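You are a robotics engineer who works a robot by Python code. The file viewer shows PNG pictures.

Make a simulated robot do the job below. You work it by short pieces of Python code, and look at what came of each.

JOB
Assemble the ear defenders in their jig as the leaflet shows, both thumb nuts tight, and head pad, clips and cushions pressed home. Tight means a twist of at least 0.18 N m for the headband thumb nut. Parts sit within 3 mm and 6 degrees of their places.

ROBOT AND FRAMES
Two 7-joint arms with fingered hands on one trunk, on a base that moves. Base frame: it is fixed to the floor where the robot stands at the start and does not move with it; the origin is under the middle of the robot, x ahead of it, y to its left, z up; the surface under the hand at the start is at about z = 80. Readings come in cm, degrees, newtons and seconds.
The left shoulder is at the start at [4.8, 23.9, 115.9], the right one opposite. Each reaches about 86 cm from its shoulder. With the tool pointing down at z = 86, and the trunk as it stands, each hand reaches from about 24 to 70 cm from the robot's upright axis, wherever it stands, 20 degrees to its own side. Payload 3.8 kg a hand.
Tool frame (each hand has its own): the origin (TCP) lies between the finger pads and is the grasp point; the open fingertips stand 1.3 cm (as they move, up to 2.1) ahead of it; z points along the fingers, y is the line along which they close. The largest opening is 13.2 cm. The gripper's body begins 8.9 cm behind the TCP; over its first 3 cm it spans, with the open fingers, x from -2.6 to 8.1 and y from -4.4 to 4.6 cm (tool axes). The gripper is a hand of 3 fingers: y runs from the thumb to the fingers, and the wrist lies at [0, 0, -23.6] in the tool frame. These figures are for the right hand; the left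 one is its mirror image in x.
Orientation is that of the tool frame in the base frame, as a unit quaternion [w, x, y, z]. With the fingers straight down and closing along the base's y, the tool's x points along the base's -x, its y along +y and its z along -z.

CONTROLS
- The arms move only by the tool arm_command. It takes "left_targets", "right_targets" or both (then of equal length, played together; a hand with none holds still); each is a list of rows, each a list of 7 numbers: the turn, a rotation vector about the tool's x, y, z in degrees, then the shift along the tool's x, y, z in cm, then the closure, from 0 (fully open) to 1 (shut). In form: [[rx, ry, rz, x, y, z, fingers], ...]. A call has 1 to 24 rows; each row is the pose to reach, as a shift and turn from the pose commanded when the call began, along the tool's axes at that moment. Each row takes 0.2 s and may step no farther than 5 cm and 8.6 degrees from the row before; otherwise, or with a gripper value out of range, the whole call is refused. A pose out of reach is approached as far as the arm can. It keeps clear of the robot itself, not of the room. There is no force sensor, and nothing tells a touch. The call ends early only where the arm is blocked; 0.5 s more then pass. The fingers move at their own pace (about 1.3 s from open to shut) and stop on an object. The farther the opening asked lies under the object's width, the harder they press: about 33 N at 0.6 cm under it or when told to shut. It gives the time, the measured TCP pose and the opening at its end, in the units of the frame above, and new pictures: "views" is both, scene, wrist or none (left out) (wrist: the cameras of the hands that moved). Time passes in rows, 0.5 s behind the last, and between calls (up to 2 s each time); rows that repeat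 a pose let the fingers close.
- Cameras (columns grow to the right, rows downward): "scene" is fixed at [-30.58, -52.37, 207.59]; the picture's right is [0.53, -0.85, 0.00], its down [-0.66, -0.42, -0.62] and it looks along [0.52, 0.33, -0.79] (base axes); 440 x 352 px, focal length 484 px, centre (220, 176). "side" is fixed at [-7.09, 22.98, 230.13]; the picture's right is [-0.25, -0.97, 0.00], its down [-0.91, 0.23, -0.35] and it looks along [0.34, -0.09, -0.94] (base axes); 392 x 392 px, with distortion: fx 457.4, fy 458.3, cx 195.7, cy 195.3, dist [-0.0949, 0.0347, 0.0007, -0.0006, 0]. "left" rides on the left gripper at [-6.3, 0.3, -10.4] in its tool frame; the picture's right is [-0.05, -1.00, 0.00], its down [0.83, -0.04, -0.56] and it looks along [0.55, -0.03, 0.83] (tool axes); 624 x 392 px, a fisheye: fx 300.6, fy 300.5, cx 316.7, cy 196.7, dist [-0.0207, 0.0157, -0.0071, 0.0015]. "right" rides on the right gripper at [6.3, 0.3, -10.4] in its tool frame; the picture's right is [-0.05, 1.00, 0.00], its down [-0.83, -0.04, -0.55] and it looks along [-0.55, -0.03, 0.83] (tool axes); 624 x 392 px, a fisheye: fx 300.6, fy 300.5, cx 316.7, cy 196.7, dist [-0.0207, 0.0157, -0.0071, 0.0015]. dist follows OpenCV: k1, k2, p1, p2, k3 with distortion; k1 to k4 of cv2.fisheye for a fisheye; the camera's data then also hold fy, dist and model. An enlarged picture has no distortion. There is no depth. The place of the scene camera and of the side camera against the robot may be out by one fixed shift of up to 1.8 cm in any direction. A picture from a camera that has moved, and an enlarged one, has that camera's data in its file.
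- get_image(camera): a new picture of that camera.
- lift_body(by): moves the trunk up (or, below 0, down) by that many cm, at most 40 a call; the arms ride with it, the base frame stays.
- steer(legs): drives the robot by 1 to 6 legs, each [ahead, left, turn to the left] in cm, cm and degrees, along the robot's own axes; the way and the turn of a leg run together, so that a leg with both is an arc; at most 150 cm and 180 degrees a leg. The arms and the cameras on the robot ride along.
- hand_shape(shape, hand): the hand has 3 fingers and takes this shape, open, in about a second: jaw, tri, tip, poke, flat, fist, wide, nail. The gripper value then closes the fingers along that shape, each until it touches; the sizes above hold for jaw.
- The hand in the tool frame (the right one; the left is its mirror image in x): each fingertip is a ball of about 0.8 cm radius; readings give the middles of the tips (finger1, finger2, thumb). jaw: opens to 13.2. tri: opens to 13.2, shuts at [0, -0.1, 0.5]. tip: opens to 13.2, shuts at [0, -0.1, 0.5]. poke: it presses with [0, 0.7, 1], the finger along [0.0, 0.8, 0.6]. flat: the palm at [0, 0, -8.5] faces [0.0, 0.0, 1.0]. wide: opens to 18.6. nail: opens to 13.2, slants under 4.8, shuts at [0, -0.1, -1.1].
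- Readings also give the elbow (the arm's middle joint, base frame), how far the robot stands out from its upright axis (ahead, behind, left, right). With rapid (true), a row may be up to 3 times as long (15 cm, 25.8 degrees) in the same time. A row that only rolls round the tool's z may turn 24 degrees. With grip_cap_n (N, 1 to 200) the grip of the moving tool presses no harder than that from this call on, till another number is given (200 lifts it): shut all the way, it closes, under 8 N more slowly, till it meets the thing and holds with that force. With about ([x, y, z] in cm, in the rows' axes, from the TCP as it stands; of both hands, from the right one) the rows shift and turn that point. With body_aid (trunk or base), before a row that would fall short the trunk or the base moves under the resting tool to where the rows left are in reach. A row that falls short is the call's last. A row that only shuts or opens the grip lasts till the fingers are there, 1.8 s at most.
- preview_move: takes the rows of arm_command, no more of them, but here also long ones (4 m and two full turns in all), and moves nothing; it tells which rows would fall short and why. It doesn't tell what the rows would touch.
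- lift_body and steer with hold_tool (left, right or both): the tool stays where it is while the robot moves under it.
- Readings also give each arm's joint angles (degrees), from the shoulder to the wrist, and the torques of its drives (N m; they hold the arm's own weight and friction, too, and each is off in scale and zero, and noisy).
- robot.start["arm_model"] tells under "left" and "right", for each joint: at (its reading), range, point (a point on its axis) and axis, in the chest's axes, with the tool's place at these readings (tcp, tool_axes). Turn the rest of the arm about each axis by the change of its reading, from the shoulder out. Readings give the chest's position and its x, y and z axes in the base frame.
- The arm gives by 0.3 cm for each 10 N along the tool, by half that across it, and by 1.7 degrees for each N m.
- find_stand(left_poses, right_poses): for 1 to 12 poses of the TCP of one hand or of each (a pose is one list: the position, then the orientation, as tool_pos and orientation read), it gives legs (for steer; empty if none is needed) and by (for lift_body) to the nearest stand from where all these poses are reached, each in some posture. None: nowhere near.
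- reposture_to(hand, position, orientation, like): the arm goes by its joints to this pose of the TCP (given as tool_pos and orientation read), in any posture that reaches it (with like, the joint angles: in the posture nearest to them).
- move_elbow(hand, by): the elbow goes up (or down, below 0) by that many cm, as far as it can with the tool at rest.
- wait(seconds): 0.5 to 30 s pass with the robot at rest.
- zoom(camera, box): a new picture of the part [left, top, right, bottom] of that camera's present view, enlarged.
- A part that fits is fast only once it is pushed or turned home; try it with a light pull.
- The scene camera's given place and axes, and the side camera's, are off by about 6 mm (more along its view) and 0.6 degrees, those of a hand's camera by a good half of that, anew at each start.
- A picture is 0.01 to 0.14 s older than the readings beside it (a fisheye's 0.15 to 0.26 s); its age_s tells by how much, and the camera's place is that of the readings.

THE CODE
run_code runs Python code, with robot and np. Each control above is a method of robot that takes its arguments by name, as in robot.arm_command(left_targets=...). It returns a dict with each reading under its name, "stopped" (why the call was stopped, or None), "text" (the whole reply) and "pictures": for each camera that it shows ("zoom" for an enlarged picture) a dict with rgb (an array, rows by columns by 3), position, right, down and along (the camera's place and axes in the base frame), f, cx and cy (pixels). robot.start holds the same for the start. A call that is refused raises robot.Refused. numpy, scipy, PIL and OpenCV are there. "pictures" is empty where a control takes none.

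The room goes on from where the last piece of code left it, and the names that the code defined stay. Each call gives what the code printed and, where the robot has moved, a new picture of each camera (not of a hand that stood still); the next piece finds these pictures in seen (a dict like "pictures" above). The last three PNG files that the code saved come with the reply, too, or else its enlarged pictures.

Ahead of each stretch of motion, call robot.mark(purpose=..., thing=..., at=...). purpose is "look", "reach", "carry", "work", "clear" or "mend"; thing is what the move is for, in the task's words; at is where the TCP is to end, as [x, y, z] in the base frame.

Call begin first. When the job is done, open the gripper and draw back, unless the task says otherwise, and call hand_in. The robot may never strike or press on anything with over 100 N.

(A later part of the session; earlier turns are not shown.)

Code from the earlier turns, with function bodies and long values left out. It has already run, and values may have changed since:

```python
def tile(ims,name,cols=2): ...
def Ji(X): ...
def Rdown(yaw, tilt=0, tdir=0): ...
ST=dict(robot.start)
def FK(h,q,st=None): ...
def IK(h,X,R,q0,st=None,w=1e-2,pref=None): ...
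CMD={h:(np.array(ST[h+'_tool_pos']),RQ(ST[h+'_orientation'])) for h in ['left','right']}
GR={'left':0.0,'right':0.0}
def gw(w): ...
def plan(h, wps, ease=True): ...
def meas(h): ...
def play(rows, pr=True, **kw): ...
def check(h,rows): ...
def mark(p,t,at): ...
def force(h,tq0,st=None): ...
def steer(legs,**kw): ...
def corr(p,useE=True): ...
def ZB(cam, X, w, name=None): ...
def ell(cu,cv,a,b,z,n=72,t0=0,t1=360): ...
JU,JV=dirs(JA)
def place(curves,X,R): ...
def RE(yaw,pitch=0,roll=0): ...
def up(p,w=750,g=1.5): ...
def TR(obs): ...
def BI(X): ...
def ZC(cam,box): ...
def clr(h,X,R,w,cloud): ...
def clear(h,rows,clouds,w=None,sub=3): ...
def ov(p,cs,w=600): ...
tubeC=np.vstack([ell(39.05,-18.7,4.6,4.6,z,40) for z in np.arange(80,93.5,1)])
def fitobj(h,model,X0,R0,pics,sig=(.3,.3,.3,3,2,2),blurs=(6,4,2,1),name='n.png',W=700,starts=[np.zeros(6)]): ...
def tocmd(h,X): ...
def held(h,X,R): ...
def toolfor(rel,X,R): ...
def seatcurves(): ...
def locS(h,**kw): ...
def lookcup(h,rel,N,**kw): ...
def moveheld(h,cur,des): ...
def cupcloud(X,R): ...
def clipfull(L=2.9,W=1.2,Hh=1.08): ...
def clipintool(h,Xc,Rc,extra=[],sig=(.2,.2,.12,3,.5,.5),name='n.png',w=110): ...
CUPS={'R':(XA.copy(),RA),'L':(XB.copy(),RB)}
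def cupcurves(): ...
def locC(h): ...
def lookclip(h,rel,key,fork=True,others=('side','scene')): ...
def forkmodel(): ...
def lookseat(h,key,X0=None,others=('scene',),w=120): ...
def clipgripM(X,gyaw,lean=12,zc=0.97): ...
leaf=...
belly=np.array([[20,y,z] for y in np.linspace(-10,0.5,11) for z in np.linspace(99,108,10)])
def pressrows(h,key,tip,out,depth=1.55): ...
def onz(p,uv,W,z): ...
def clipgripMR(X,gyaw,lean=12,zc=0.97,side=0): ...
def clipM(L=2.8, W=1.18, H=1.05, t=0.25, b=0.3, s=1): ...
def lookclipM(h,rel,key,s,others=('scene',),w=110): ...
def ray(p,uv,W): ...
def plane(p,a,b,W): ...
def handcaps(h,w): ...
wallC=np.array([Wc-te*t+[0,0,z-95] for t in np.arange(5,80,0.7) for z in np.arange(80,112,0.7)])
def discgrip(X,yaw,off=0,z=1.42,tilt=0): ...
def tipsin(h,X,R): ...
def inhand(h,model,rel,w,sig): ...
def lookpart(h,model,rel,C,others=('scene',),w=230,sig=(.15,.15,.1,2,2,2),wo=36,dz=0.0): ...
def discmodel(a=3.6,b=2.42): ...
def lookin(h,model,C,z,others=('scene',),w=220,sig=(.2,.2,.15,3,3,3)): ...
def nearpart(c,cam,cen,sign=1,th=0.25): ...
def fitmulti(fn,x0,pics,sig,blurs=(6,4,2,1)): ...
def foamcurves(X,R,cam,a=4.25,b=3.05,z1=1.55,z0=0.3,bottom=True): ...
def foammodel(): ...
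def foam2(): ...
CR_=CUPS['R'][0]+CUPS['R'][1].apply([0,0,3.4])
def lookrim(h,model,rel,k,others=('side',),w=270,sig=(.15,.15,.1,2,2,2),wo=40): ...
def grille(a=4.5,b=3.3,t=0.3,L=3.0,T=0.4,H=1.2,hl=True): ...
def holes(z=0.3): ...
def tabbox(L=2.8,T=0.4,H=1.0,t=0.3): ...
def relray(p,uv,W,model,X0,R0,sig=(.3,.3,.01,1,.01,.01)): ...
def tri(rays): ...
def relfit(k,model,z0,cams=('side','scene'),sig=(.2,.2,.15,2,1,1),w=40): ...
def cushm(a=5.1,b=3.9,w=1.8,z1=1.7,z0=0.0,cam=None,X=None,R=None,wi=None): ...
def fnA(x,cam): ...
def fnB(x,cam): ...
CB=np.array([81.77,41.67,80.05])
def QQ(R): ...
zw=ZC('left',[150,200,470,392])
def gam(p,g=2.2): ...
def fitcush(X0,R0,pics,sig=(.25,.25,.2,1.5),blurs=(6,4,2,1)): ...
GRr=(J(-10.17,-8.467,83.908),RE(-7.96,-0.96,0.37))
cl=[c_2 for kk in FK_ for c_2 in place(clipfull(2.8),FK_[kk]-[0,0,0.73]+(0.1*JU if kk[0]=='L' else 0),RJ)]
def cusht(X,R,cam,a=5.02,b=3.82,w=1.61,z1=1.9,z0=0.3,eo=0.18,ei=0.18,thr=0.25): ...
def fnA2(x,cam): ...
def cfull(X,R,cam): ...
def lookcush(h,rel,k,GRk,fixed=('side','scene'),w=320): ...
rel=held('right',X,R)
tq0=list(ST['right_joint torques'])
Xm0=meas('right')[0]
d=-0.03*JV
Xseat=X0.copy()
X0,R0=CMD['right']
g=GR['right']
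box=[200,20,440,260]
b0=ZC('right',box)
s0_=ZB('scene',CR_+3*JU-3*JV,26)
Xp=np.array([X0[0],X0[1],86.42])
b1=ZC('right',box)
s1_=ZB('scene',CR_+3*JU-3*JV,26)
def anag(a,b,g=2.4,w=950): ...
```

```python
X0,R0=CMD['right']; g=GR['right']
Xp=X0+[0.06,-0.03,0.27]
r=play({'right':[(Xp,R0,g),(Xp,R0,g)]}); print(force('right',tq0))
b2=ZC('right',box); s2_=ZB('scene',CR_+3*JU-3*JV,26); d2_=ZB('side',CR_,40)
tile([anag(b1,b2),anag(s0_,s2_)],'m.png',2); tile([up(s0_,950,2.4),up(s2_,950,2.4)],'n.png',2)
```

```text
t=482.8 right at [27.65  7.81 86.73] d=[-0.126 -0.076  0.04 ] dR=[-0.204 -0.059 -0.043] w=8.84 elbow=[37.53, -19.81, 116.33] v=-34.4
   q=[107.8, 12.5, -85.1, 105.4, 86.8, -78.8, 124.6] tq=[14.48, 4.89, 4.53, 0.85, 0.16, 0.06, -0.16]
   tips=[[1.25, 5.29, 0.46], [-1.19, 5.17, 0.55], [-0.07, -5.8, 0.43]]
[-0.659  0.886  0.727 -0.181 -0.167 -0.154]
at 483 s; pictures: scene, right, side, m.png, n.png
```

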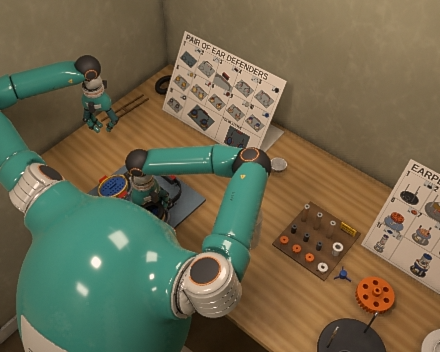

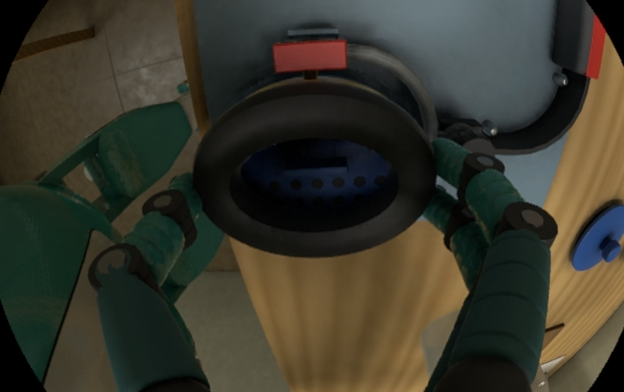

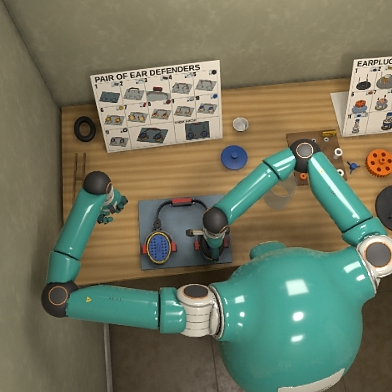

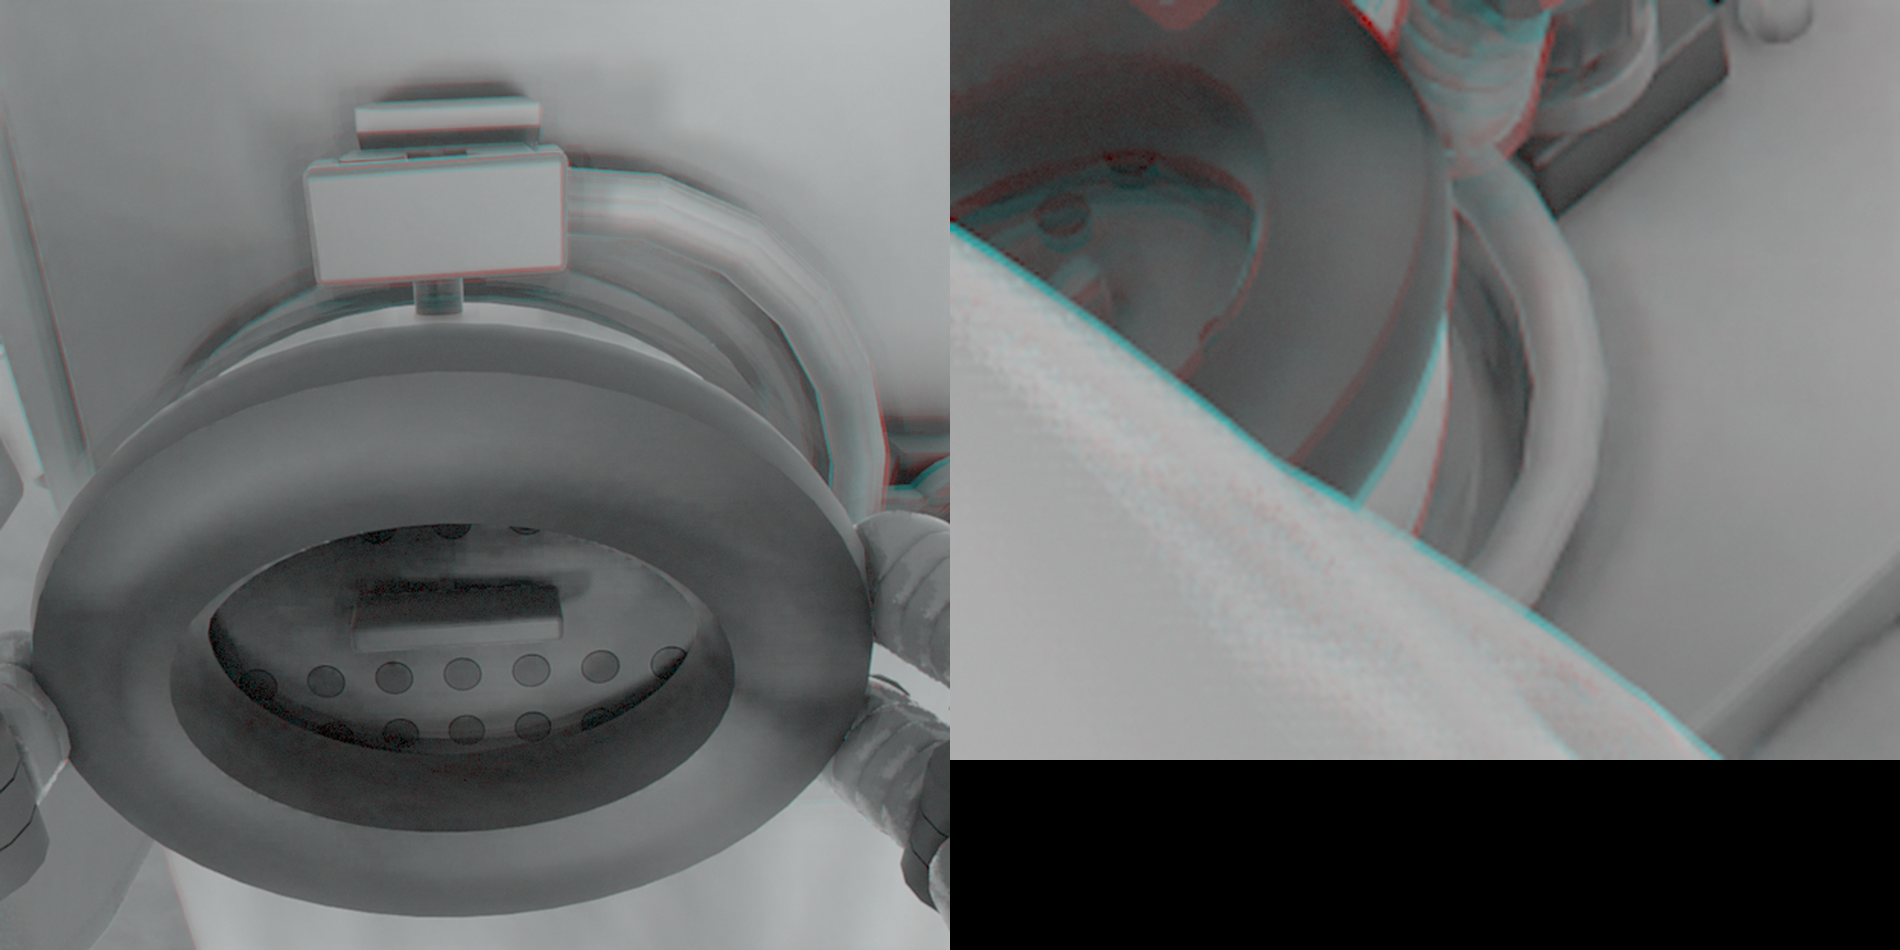

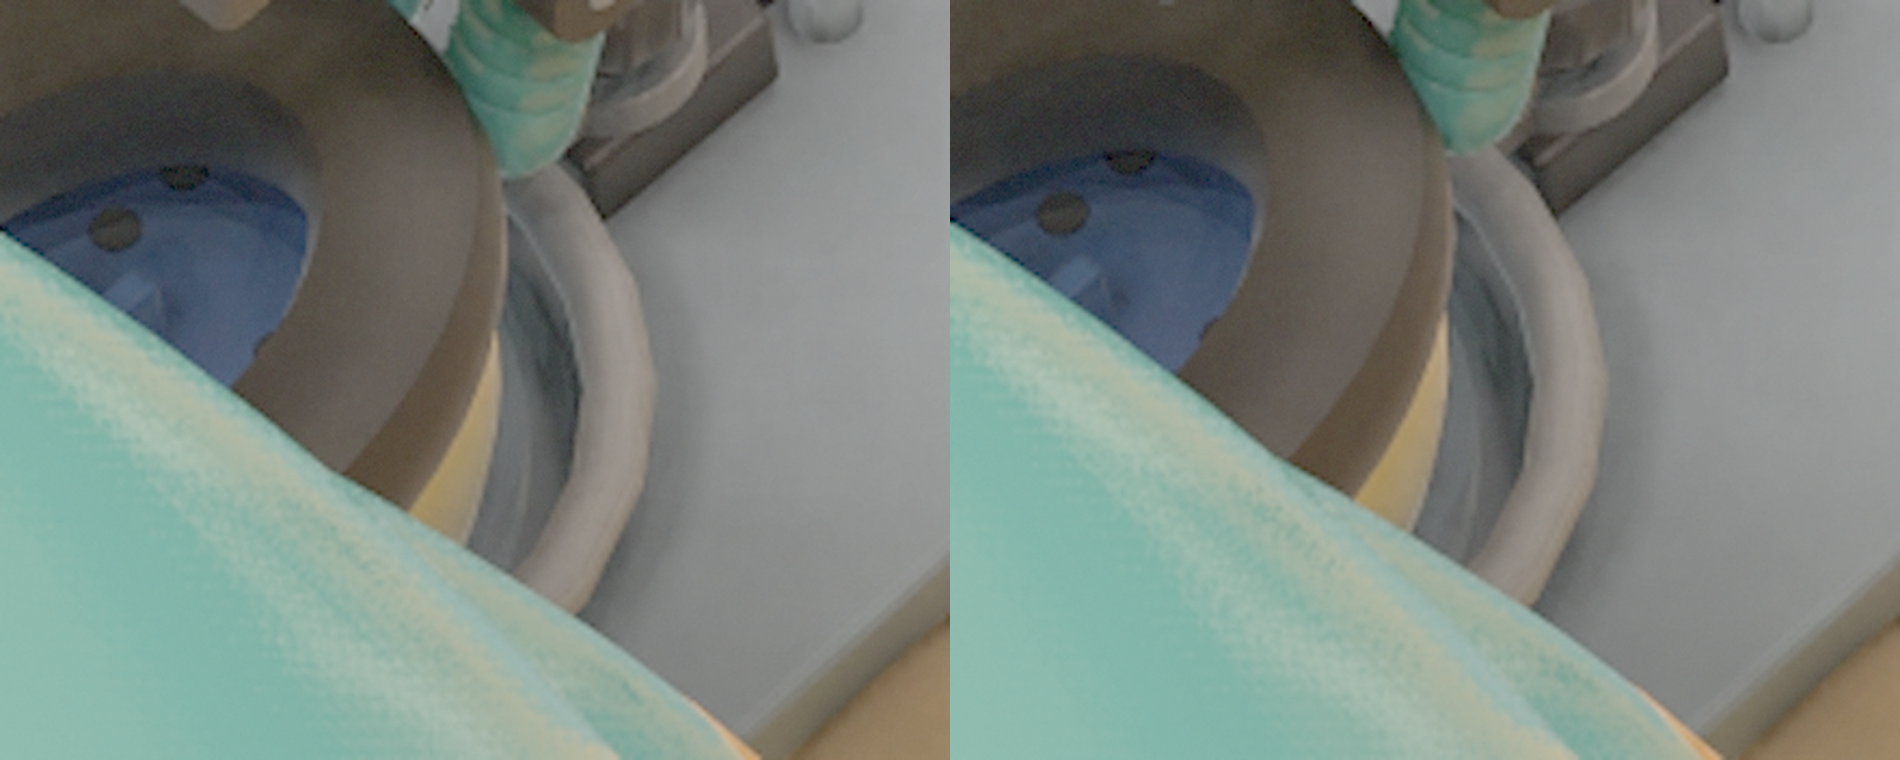

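```python
X0,R0=CMD['right']; g=GR['right']
Xs=np.array([Xseat[0]+0.03,Xseat[1]-0.02,86.0])
pre=[(Xs+[0,0,0.25],R0,g),(Xs,R0,g),(Xs,R0,gw(10.7)),(Xs+[0,0,0.1],R0,gw(10.7))]
sv=(CMD['right'],GR['right']); CMD['right']=(pre[-1][0],R0); GR['right']=gw(10.7)
rows=plan('right',[(Xs+[0,0,5],None,None,3.0,2.5),([35,-6,100],Rdown(-92),None,4.4)])
CMD['right'],GR['right']=sv
clear('right',rows,{'tube':tubeC,'belly':belly},w=10.7)
if check('right',pre+rows):
    mark('clear','first cushion, pressed home',[35,-6,100])
    r=play({'right':pre+rows})
    s_=ZB('side',CR_+[0,0,1],44); c_=ZB('scene',CR_+[0,0,1],44); h_=ZB('left',CR_+[0,0,1],120)
    X2,R2=fitcush(CR_+[0,0,-0.33],CUPS['R'][1],[gam(s_,1.6),gam(c_,1.6)],sig=(.15,.15,.12,1),blurs=(4,2,1)); print(Ji(X2)-Ji(CR_),R2.as_euler('ZYX',degrees=True))
    tile([ov(gam(q),cfull(X2,R2,corr(q)['position'])+cl+place(holes(),*GRr),950) for q in (s_,c_)],'m.png',2)
```

```text
{'tube': (np.float64(8.69), 'cap', 5, 'row', 7.0), 'belly': (np.float64(3.49), 'cap', 13, 'row', 4.0)}
11 rows; every row is in reach
t=486.2 right at [34.69 -6.13 99.99] d=[-0.31 -0.13 -0.01] dR=[0.165 0.159 0.055] w=10.63 elbow=[36.96, -36.19, 123.24] v=-50.7
   q=[110.5, 43.7, -71.5, 118.7, 102.6, -89.1, 101.5] tq=[15.26, 3.62, 4.3, -0.81, 0.23, -0.01, -0.05]
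   tips=[[1.23, 6.06, 0.44], [-1.21, 6.13, 0.54], [-0.01, -6.34, 0.43]]
[ 0.034  0.037 -0.298] [-9.232 -0.982  0.326]
at 486 s; pictures: scene, right, side, m.png
```

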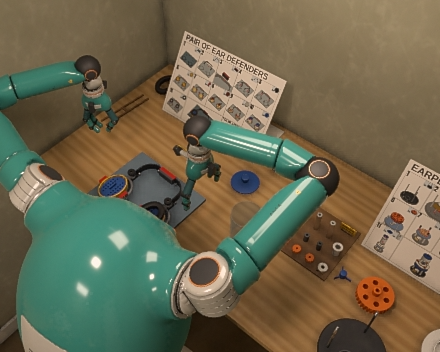

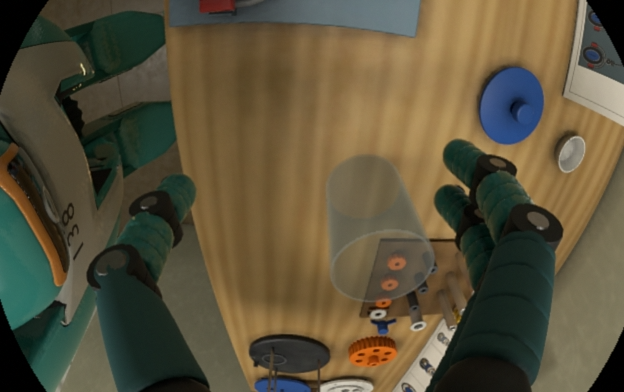

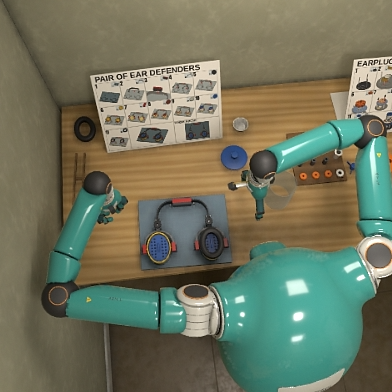

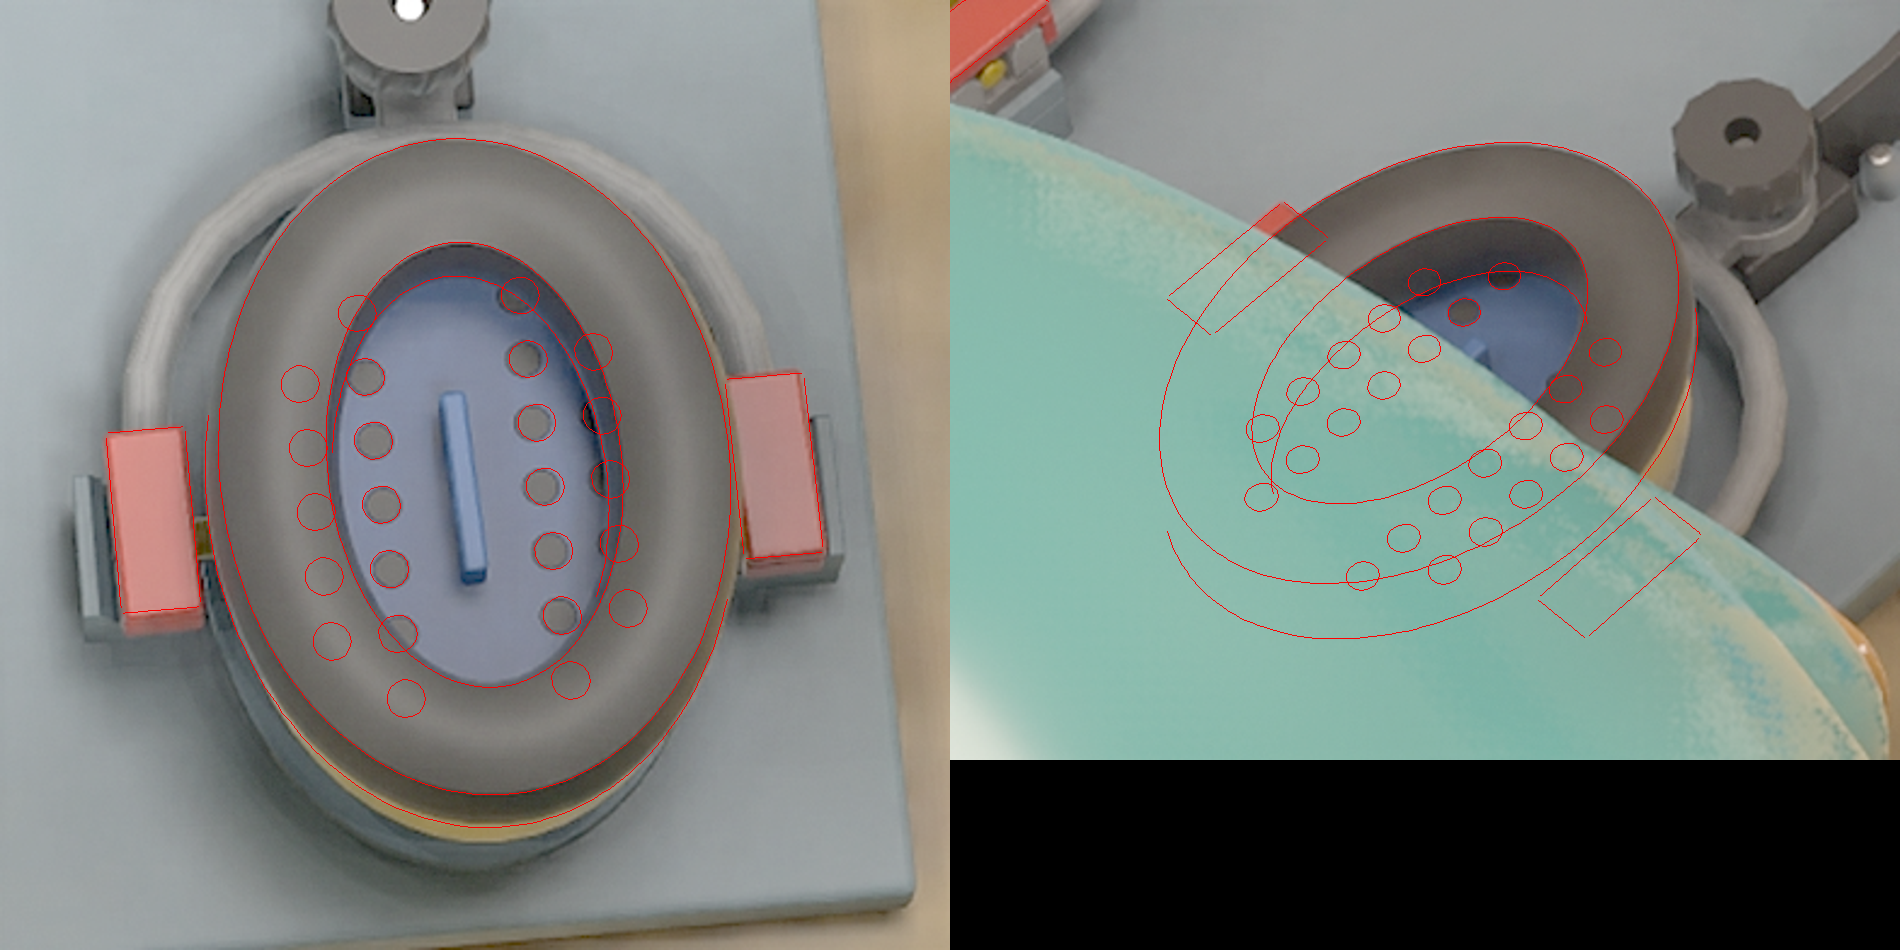

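```python
sL=ZC('side',[50,62,140,162]); cLf=ZC('scene',[140,20,230,130]); lW=ZB('left',[70,40,88],260); rW=ZB('right',[70,10,88],260)
tile([up(sL,900,1.5),up(cLf,1000,1.5)],'m.png',2); tile([up(lW,900,1.6),up(ZC('scene',[235,105,295,165]),900,1.5)],'n.png',2)
print(leaf.shape,leaf.min(0),leaf.max(0))
```

```text
(1320, 3) [66.  -8.2 80. ] [ 85.6   36.85 106.  ]
at 486 s; pictures: m.png, n.png
```

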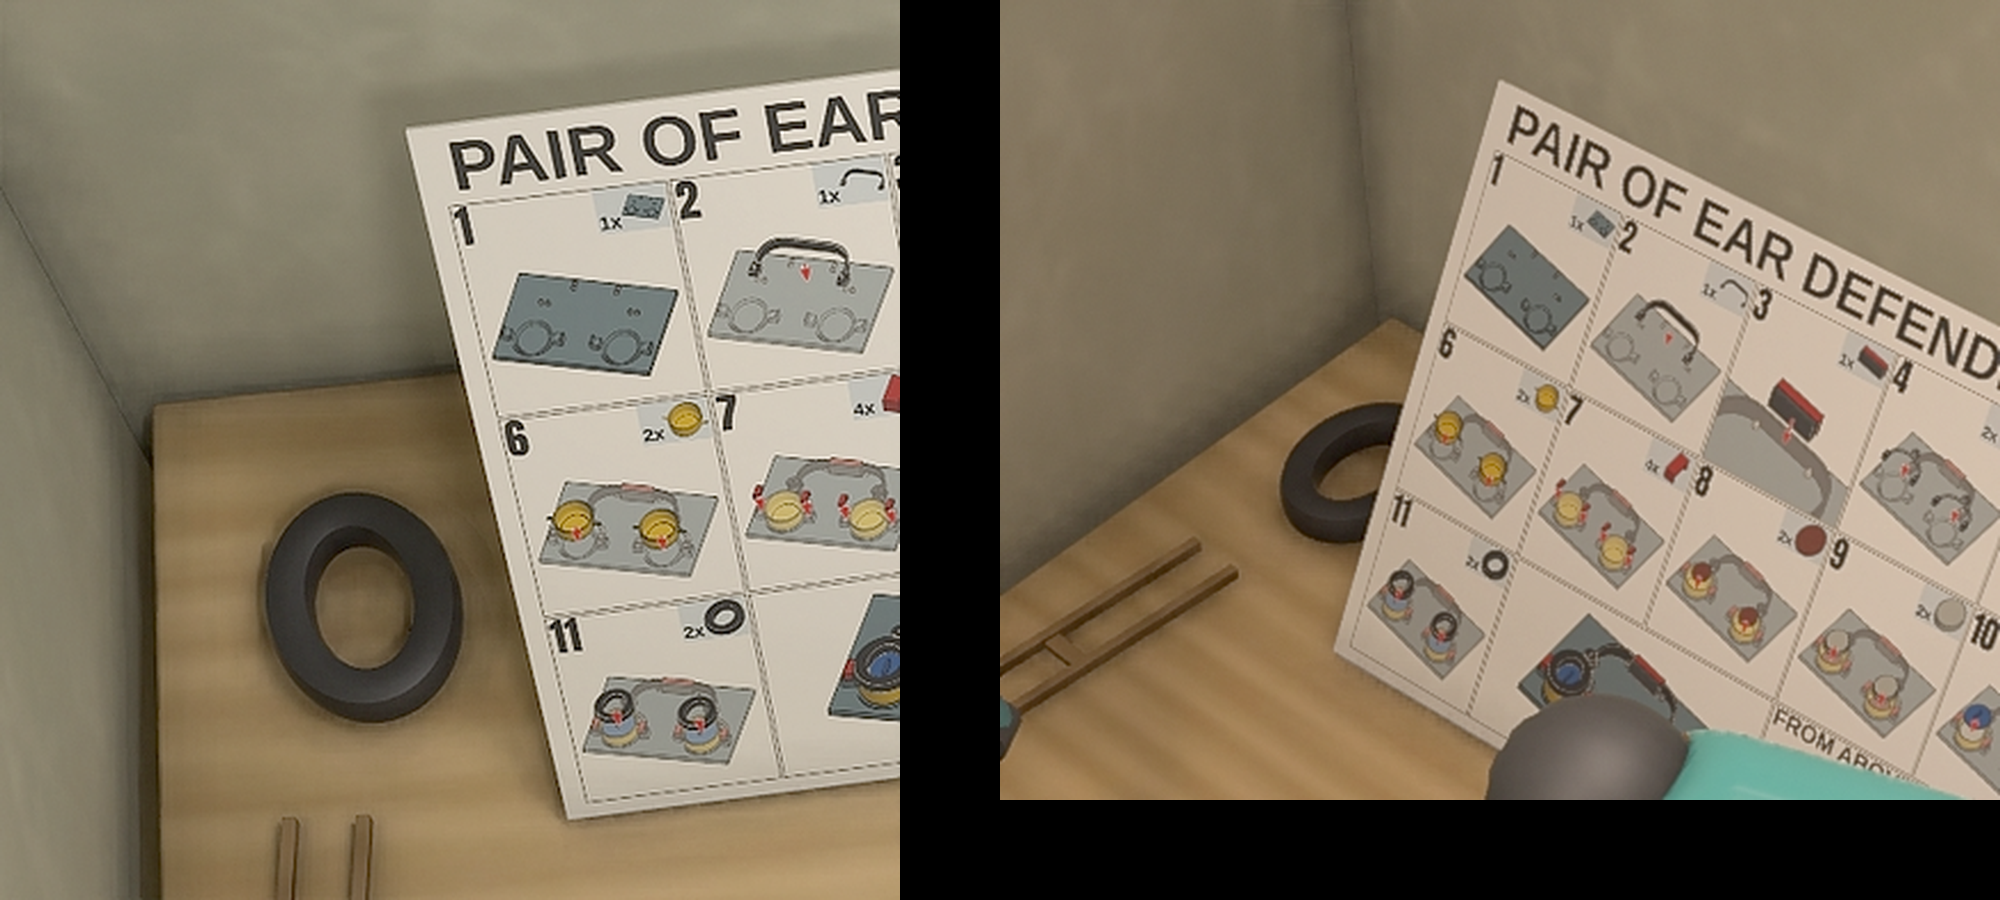

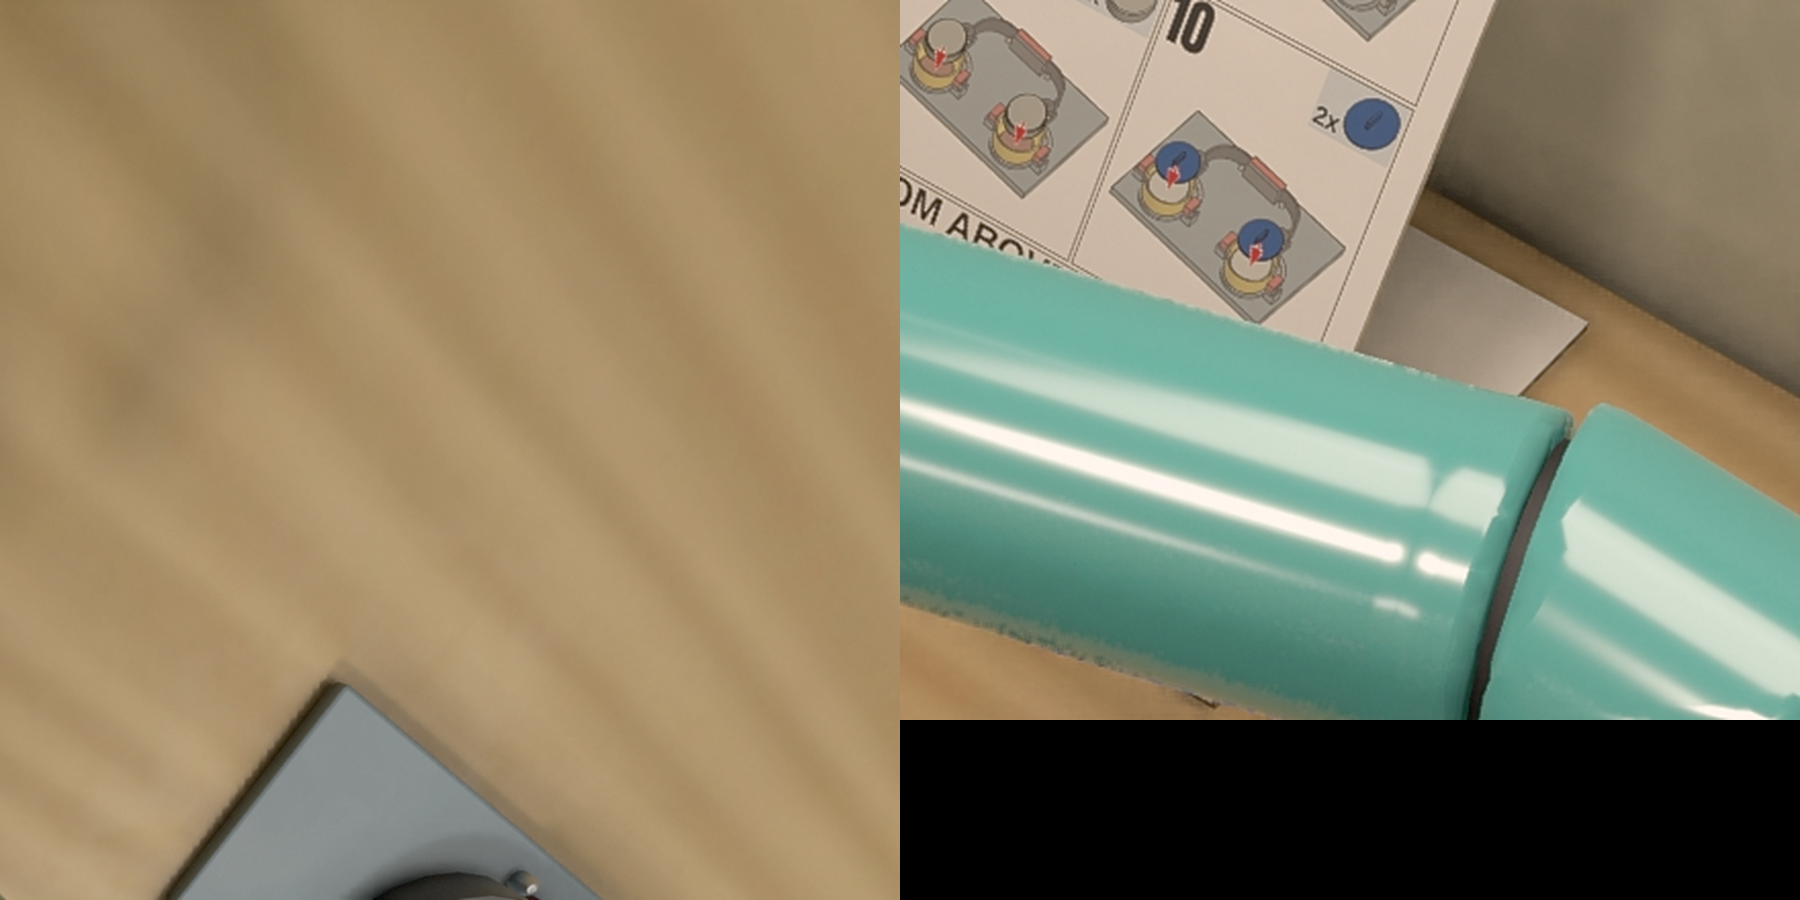

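```python
LT,e1=TR([(sL,(405,128),900),(cLf,(499,80),1000)]); LB,e2=TR([(sL,(568,819),900),(cLf,(335,652),1000)]); print(LT,e1,LB,e2)
TC,e3=TR([(sL,(153,406),900),(cLf,(395,319),1000)]); print('table corner',TC,e3)
print('trestle ends',TR([(sL,(290,819),900),(cLf,(192,540),1000)]),TR([(sL,(364,816),900),(cLf,(230,567),1000)]))
print('wall corner',TR([(sL,(60,300),900),(cLf,(360,130),1000)]))
rt=np.array([-0.134,-0.991,0]); back=np.array([0.991,-0.134,0])
leafE=np.array([LB+(LT-LB)*t+rt*s+back*b for t in np.linspace(0,1,90) for s in (0,0.5,1,2,3,4.5,6,8,10,13,16,20,25,30,35,40) for b in (0,0.3)]+[LB+back*t+rt*s+[0,0,0.1] for t in np.linspace(0,20,60) for s in (0,1,2)])
def stand(x,y,hd):
    b=ST['robot x, y, heading']; Rz=RE(hd-b[2]); st=dict(ST)
    st['chest position']=list(Rz.apply(np.array(ST['chest position'])-[b[0],b[1],0])+[x,y,0]); st['chest axes']=[list(Rz.apply(a)) for a in ST['chest axes']]
    return st,(lambda P:Rz.apply(np.array(P)-[b[0],b[1],0])+[x,y,0]),Rz
for S in [(7.5,0.4,-20),(7.5,0.4,-25),(7.5,3,-20),(7.5,3,-25),(7.0,-1,-30)]:
    st,Tf,Rz=stand(*S); out=[]
    for tilt in (0,4,8,12):
        R_=Rdown(2.2,tilt,2.2); X_=CB+[0,0,1.85]
        q,e=IK('left',X_,R_,np.array([80,60,-40,30,-90,80,-60.]),st); P=FK('left',q,st)[2]
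        out.append((tilt,round(e,2),int(q[3])))
    print(S,'shoulder',np.round(P[1],1),out)
```

```text
[ 85.415  33.682 106.616] [0.03, 0.04] [70.481 35.356 80.382] [0.01, 0.01]
table corner [94.617 48.984 79.594] [0.06, 0.07]
trestle ends (array([72.91 , 46.286, 81.001]), [0.07, 0.08]) (array([72.313, 43.345, 80.982]), [0.06, 0.07])
wall corner (array([92.251, 49.2  , 92.851]), [0.87, 1.01])
(7.5, 0.4, -20) shoulder [ 20.5  21.  115.5] [(0, np.float64(2.39), 10), (4, np.float64(1.19), 10), (8, np.float64(0.01), 11), (12, np.float64(0.0), 35)]
(7.5, 0.4, -25) shoulder [ 22.   20.  115.2] [(0, np.float64(1.45), 10), (4, np.float64(0.27), 10), (8, np.float64(0.0), 32), (12, np.float64(0.0), 43)]
(7.5, 3, -20) shoulder [ 20.5  23.6 115.4] [(0, np.float64(1.78), 10), (4, np.float64(0.57), 10), (8, np.float64(0.0), 29), (12, np.float64(0.0), 41)]
(7.5, 3, -25) shoulder [ 22.   22.6 115.2] [(0, np.float64(0.8), 10), (4, np.float64(0.0), 25), (8, np.float64(0.0), 39), (12, np.float64(0.0), 49)]
(7.0, -1, -30) shoulder [ 23.   17.5 115. ] [(0, np.float64(1.44), 10), (4, np.float64(0.27), 10), (8, np.float64(0.0), 32), (12, np.float64(0.0), 43)]
at 486 s; pictures: none, as the robot has not moved
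```

```python
f1=ZC('scene',[150,200,340,352]); f2=ZC('side',[60,230,392,392]); f3=ZC('left',[100,230,420,392]); f4=ZC('right',[0,0,200,330])
def grid(z=0):
    return [np.c_[np.linspace(-60,60,100),np.full(100,y),np.full(100,z)] for y in range(-60,61,20)]+[np.c_[np.full(100,x),np.linspace(-60,60,100),np.full(100,z)] for x in range(-60,61,20)]
tile([up(f1,990,2.4),up(f2,990,2.4)],'m.png',2); tile([up(f3,990,2.2),up(f4,990,2.2)],'n.png',2)
```

```text
at 486 s; pictures: m.png, n.png
```

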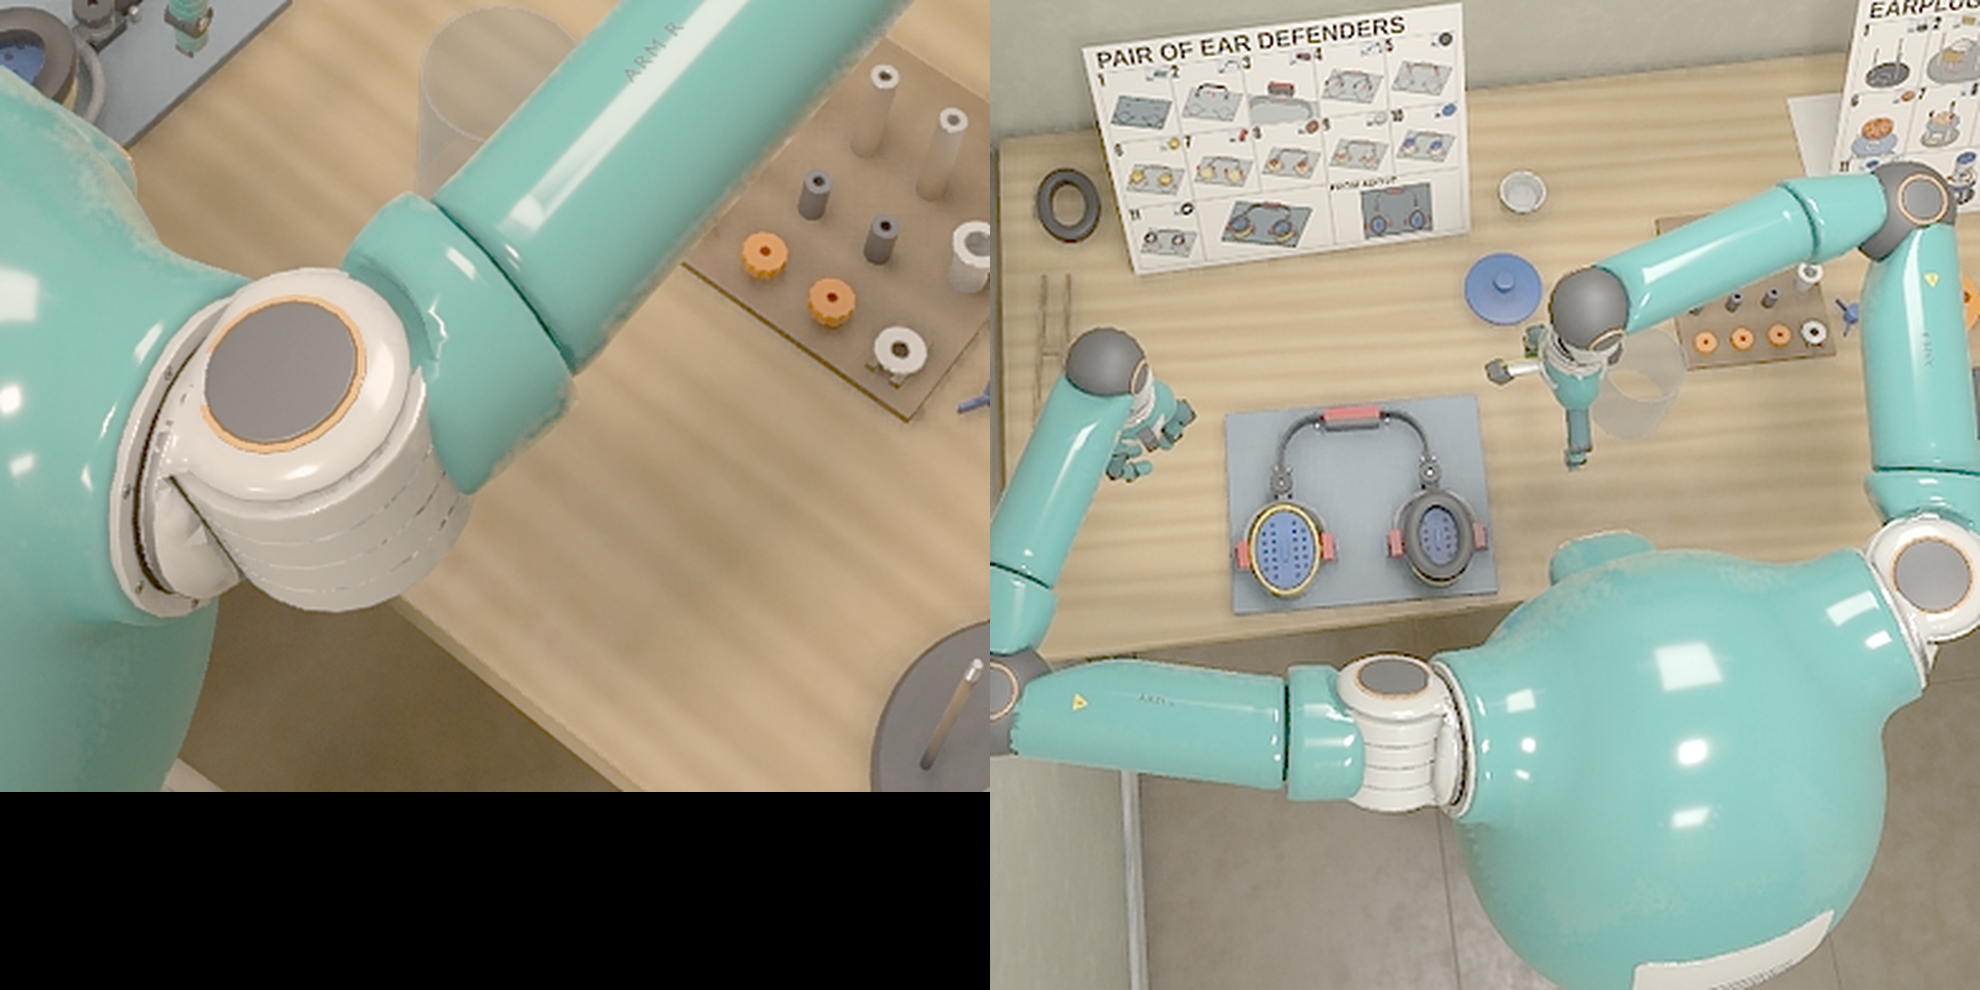

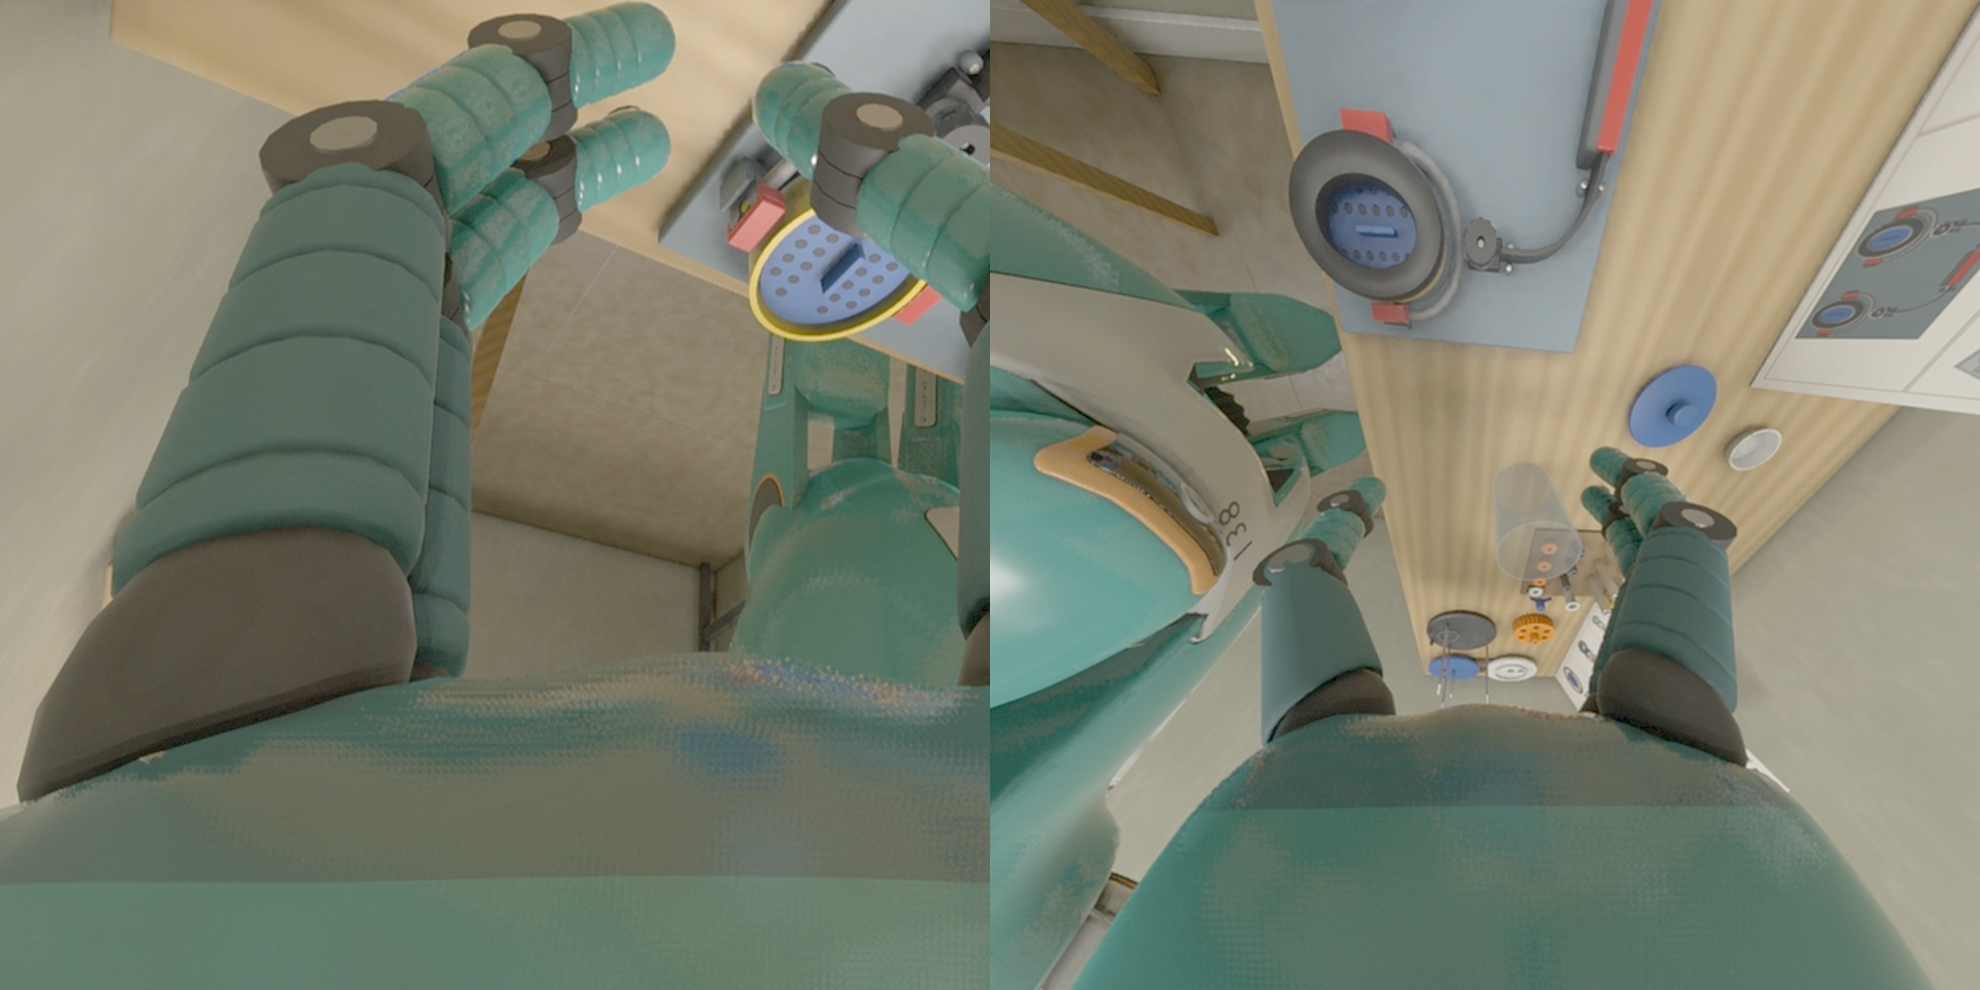

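```python
print('feet',onz(f4,(168,95),990,0),onz(f4,(225,235),990,0),'back wall',onz(f3,(480,512),990,0),onz(f3,(700,568),990,0))
print('earlier feet',onz(zw,(408,517),990,0),onz(zw,(298,515),990,0),'wall',onz(zw,(430,635),990,0))
o,d=ray(f4,(0,135),990); print([np.round(o+d*(z-o[2])/d[2],0) for z in (0,20,40,60)])
o,d=ray(f4,(345,340),990); print('knee L',[np.round(o+d*(z-o[2])/d[2],0) for z in (30,40,50,60)])
S=(7.5,1.5,-23); st,Tf,Rz=stand(*S)
for tilt in (7,8,9,10,11):
    R_=Rdown(2.2,tilt,2.2); 
    for X_ in (CB+[0,0,1.9],CB+[0,0,4.2]):
        q,e=IK('left',X_,R_,np.array([80,60,-40,30,-90,80,-60.]),st); print(tilt,round(e,2),np.round(q))
print(Tf(CMD['left'][0]),Tf(CMD['right'][0]),Tf(ST['left_elbow']),Tf(ST['right_elbow']))
```

```text
feet [-47.82   62.176   0.   ] [-51.353  36.642   0.   ] back wall [-181.208   24.671    0.   ] [-191.667  -56.156    0.   ]
earlier feet [-117.367   48.132    0.   ] [-113.172   73.578    0.   ] wall [-174.306   52.697    0.   ]
[array([-101.,   60.,    0.]), array([-76.,  49.,  20.]), array([-52.,  39.,  40.]), array([-27.,  28.,  60.])]
knee L [array([-8.,  4., 30.]), array([-3.,  4., 40.]), array([ 3.,  3., 50.]), array([ 8.,  3., 60.])]
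7 0.0 [ 66.  68. -46.  28. -96.  75. -93.]
7 0.0 [ 66.  70. -46.  32. -96.  77. -91.]
8 0.0 [ 64.  69. -46.  32. -95.  74. -90.]
8 0.0 [ 64.  72. -46.  35. -95.  76. -89.]
9 0.0 [ 62.  71. -45.  35. -95.  73. -89.]
9 0.0 [ 63.  73. -45.  38. -95.  75. -87.]
10 0.0 [ 60.  72. -45.  38. -95.  71. -87.]
10 0.0 [ 61.  74. -45.  41. -94.  73. -86.]
11 0.0 [ 59.  73. -45.  41. -94.  70. -86.]
11 0.0 [ 60.  75. -44.  43. -94.  72. -85.]
[61.703 22.52  95.   ] [ 38.786 -13.367 100.   ] [ 42.955  45.932 118.8  ] [ 28.744 -41.905 123.24 ]
at 486 s; pictures: none, as the robot has not moved
```

```python
Xgrip=CB+[0,0,1.9]
mark('reach','second cushion (in the far corner)',Xgrip)
r=steer([[5.8,7.45,-23]]); print(r['text'][:200])
```

```text
None [ 0.39 -4.6   0.1 ] [8.26, 2.05, -22.1] [9.07, 1.4, 115.37]
10 previews; dX [-0.215  0.171 -0.039] dR [-0.078 -0.041 -0.031] tips [ 0.004 -0.034  0.027  0.055  0.005 -0.022 -0.006 -0.082 -0.005] rms 0.8693884601848497
t=488.0 left at [62.25 23.51 95.09] d=[ 0.215 -0.171  0.039] dR=[0.078 0.041 0.031] w=1.63 elbow=[42.79, 46.32, 118.8] v=31.6
   q=[57.1, 93.6, -38.0, 109.5, -83.5, 89.1, -37.3] tq=[7.7, 10.93, 6.88, -0.42, -0.03, -0.12, -0.12]
   tips=[[-1.2, 1.54, 0.5], [1.15, 1.6, 0.54], [0.0, -1.62, 0.42]]
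10 previews; dX [ 0.015 -0.056  0.028] dR [ 0.071 -0.04   0.177] tips [-0.036  0.032  0.052  0.016 -0.014 -0.034  0.01   0.049 -0.018] rms 0.917263477795192
t=488.0 right at [ 39.12 -12.35  99.96] d=[-0.015  0.056 -0.028] dR=[-0.071  0.04  -0.177] w=10.63 elbow=[29.63, -40.87, 123.38] v=-56.5
   q=[110.5, 43.5, -71.6, 118.6, 102.6, -89.2, 101.6] tq=[15.58, 3.55, 4.34, -0.78, 0.01, 0.1, 0.02]
   tips=[[1.23, 6.06, 0.44], [-1.21, 6.13, 0.54], [-0.01, -6.34, 0.43]]
t: 488.0
left_tool_pos: [62.25, 23.51, 95.09]
left_orientation: [-0.002, 0.023, 1.0, -0.001]
left_gripper_width: 1.63
left_shape: jaw
left_fingertips: [[-1.2, 1.54, 0.5], [1.15, 1.6, 0.54], [0.0, -1.6
at 488 s; pictures: scene, right, left, side
```

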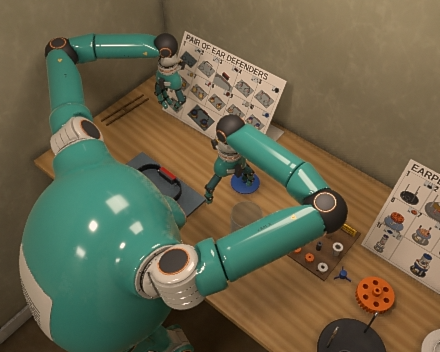

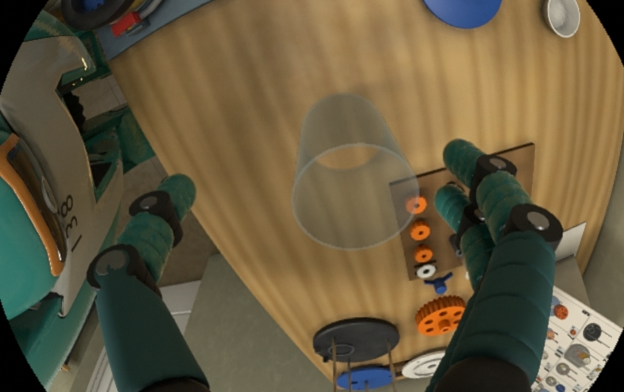

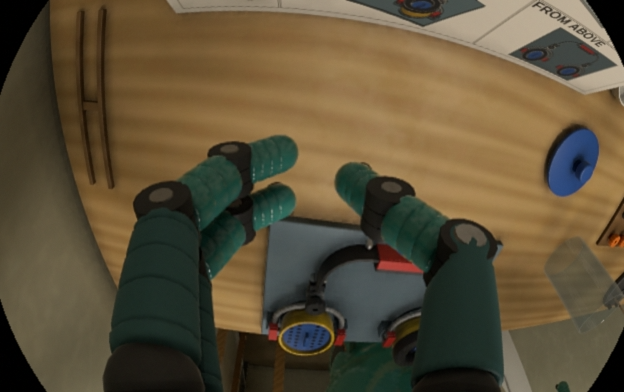

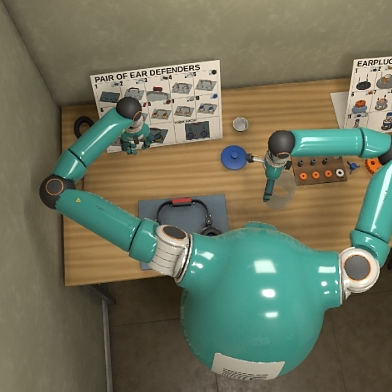

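```python
lz=ZC('left',[50,0,250,200])
tile([ov(gam(lz,1.6),[np.array([LB,LB+(LT-LB)*0.3]),np.array([LB,LB+rt*10]),np.array([[72.91,46.286,81.0],[60,47.6,81.0]]),np.array([[72.313,43.345,80.98],[60,44.6,80.98]]),np.array([TC-back*60+[0,0,.45],TC-back*10+[0,0,.45]])],900)],'m.png',1)
RB=Rdown(2.2,7,2.2); Xgrip=CB+[0,0,1.95]; Xh=Xgrip+[0,0.1,2.5]
rows=plan('left',[([66.5,42.2,91.0],Rdown(0,5,0),gw(4.0),4.4,7),([76.5,43.2,86.3],RB,None,4.0,2),([80.5,42.6,85.2],RB,gw(9.2),2.5,1.5),(Xh,RB,None,1.5)])
for r_ in rows: print(np.round(r_[0],1),round(13.2*(1-r_[2]),1))
farW=np.array([[95.03-0.134*s,50.4-0.991*s,z] for s in np.linspace(0,25,26) for z in np.linspace(80,115,36)])
trest=np.array([[72.9-t*0.995,46.29+t*0.1,81.0] for t in np.linspace(0,19,40)]+[[72.3-t*0.995,43.35+t*0.1,81.0] for t in np.linspace(0,19,40)])
cB=np.vstack(place([ell(0,0,5.02,3.81,1.92,100),ell(0,0,5.2,4.0,0.4,100)],CB,RE(2.2)))
clear('left',rows,{'leaf':leafE,'wall':wallC,'far':farW,'trestle':trest,'cushion':cB})
clear('left',rows,{'leaf':leafE,'wall':wallC},w=9.2)
print([round(clr('left',Xgrip,RB,w_,c_)[0],2) for w_ in (9.2,7.3) for c_ in (leafE,wallC,cB)])
check('left',rows+[(Xgrip+[0.3,0,-0.4],RB,gw(9.2))])
```

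```text
[62.6 26.1 94.5] 4.0
[63.6 30.1 93.6] 4.0
[64.5 34.1 92.8] 4.0
[65.6 38.1 91.9] 4.0
[67.7 41.3 90.5] 4.0
[70.9 42.6 88.9] 4.0
[74.4 43.  87.3] 4.0
[77.4 43.  86.1] 9.2
[79.7 42.7 85.4] 9.2
[81.2 42.1 84.8] 9.2
[81.8 41.8 84.5] 9.2
{'leaf': (np.float64(0.77), 'cap', 13, 'row', 7.7), 'wall': (np.float64(2.35), 'cap', 8, 'row', 8.7), 'far': (np.float64(4.96), 'cap', 16, 'row', 11.0), 'trestle': (np.float64(4.91), 'cap', 0, 'row', 7.0), 'cushion': (np.float64(1.76), 'cap', 10, 'row', 11.0)}
{'leaf': (np.float64(0.77), 'cap', 13, 'row', 7.7), 'wall': (np.float64(2.35), 'cap', 8, 'row', 8.7)}
[np.float64(1.72), np.float64(3.13), np.float64(0.83), np.float64(2.58), np.float64(3.56), np.float64(-0.09)]
12 rows; every row is in reach
at 488 s; pictures: scene, side, m.png
```

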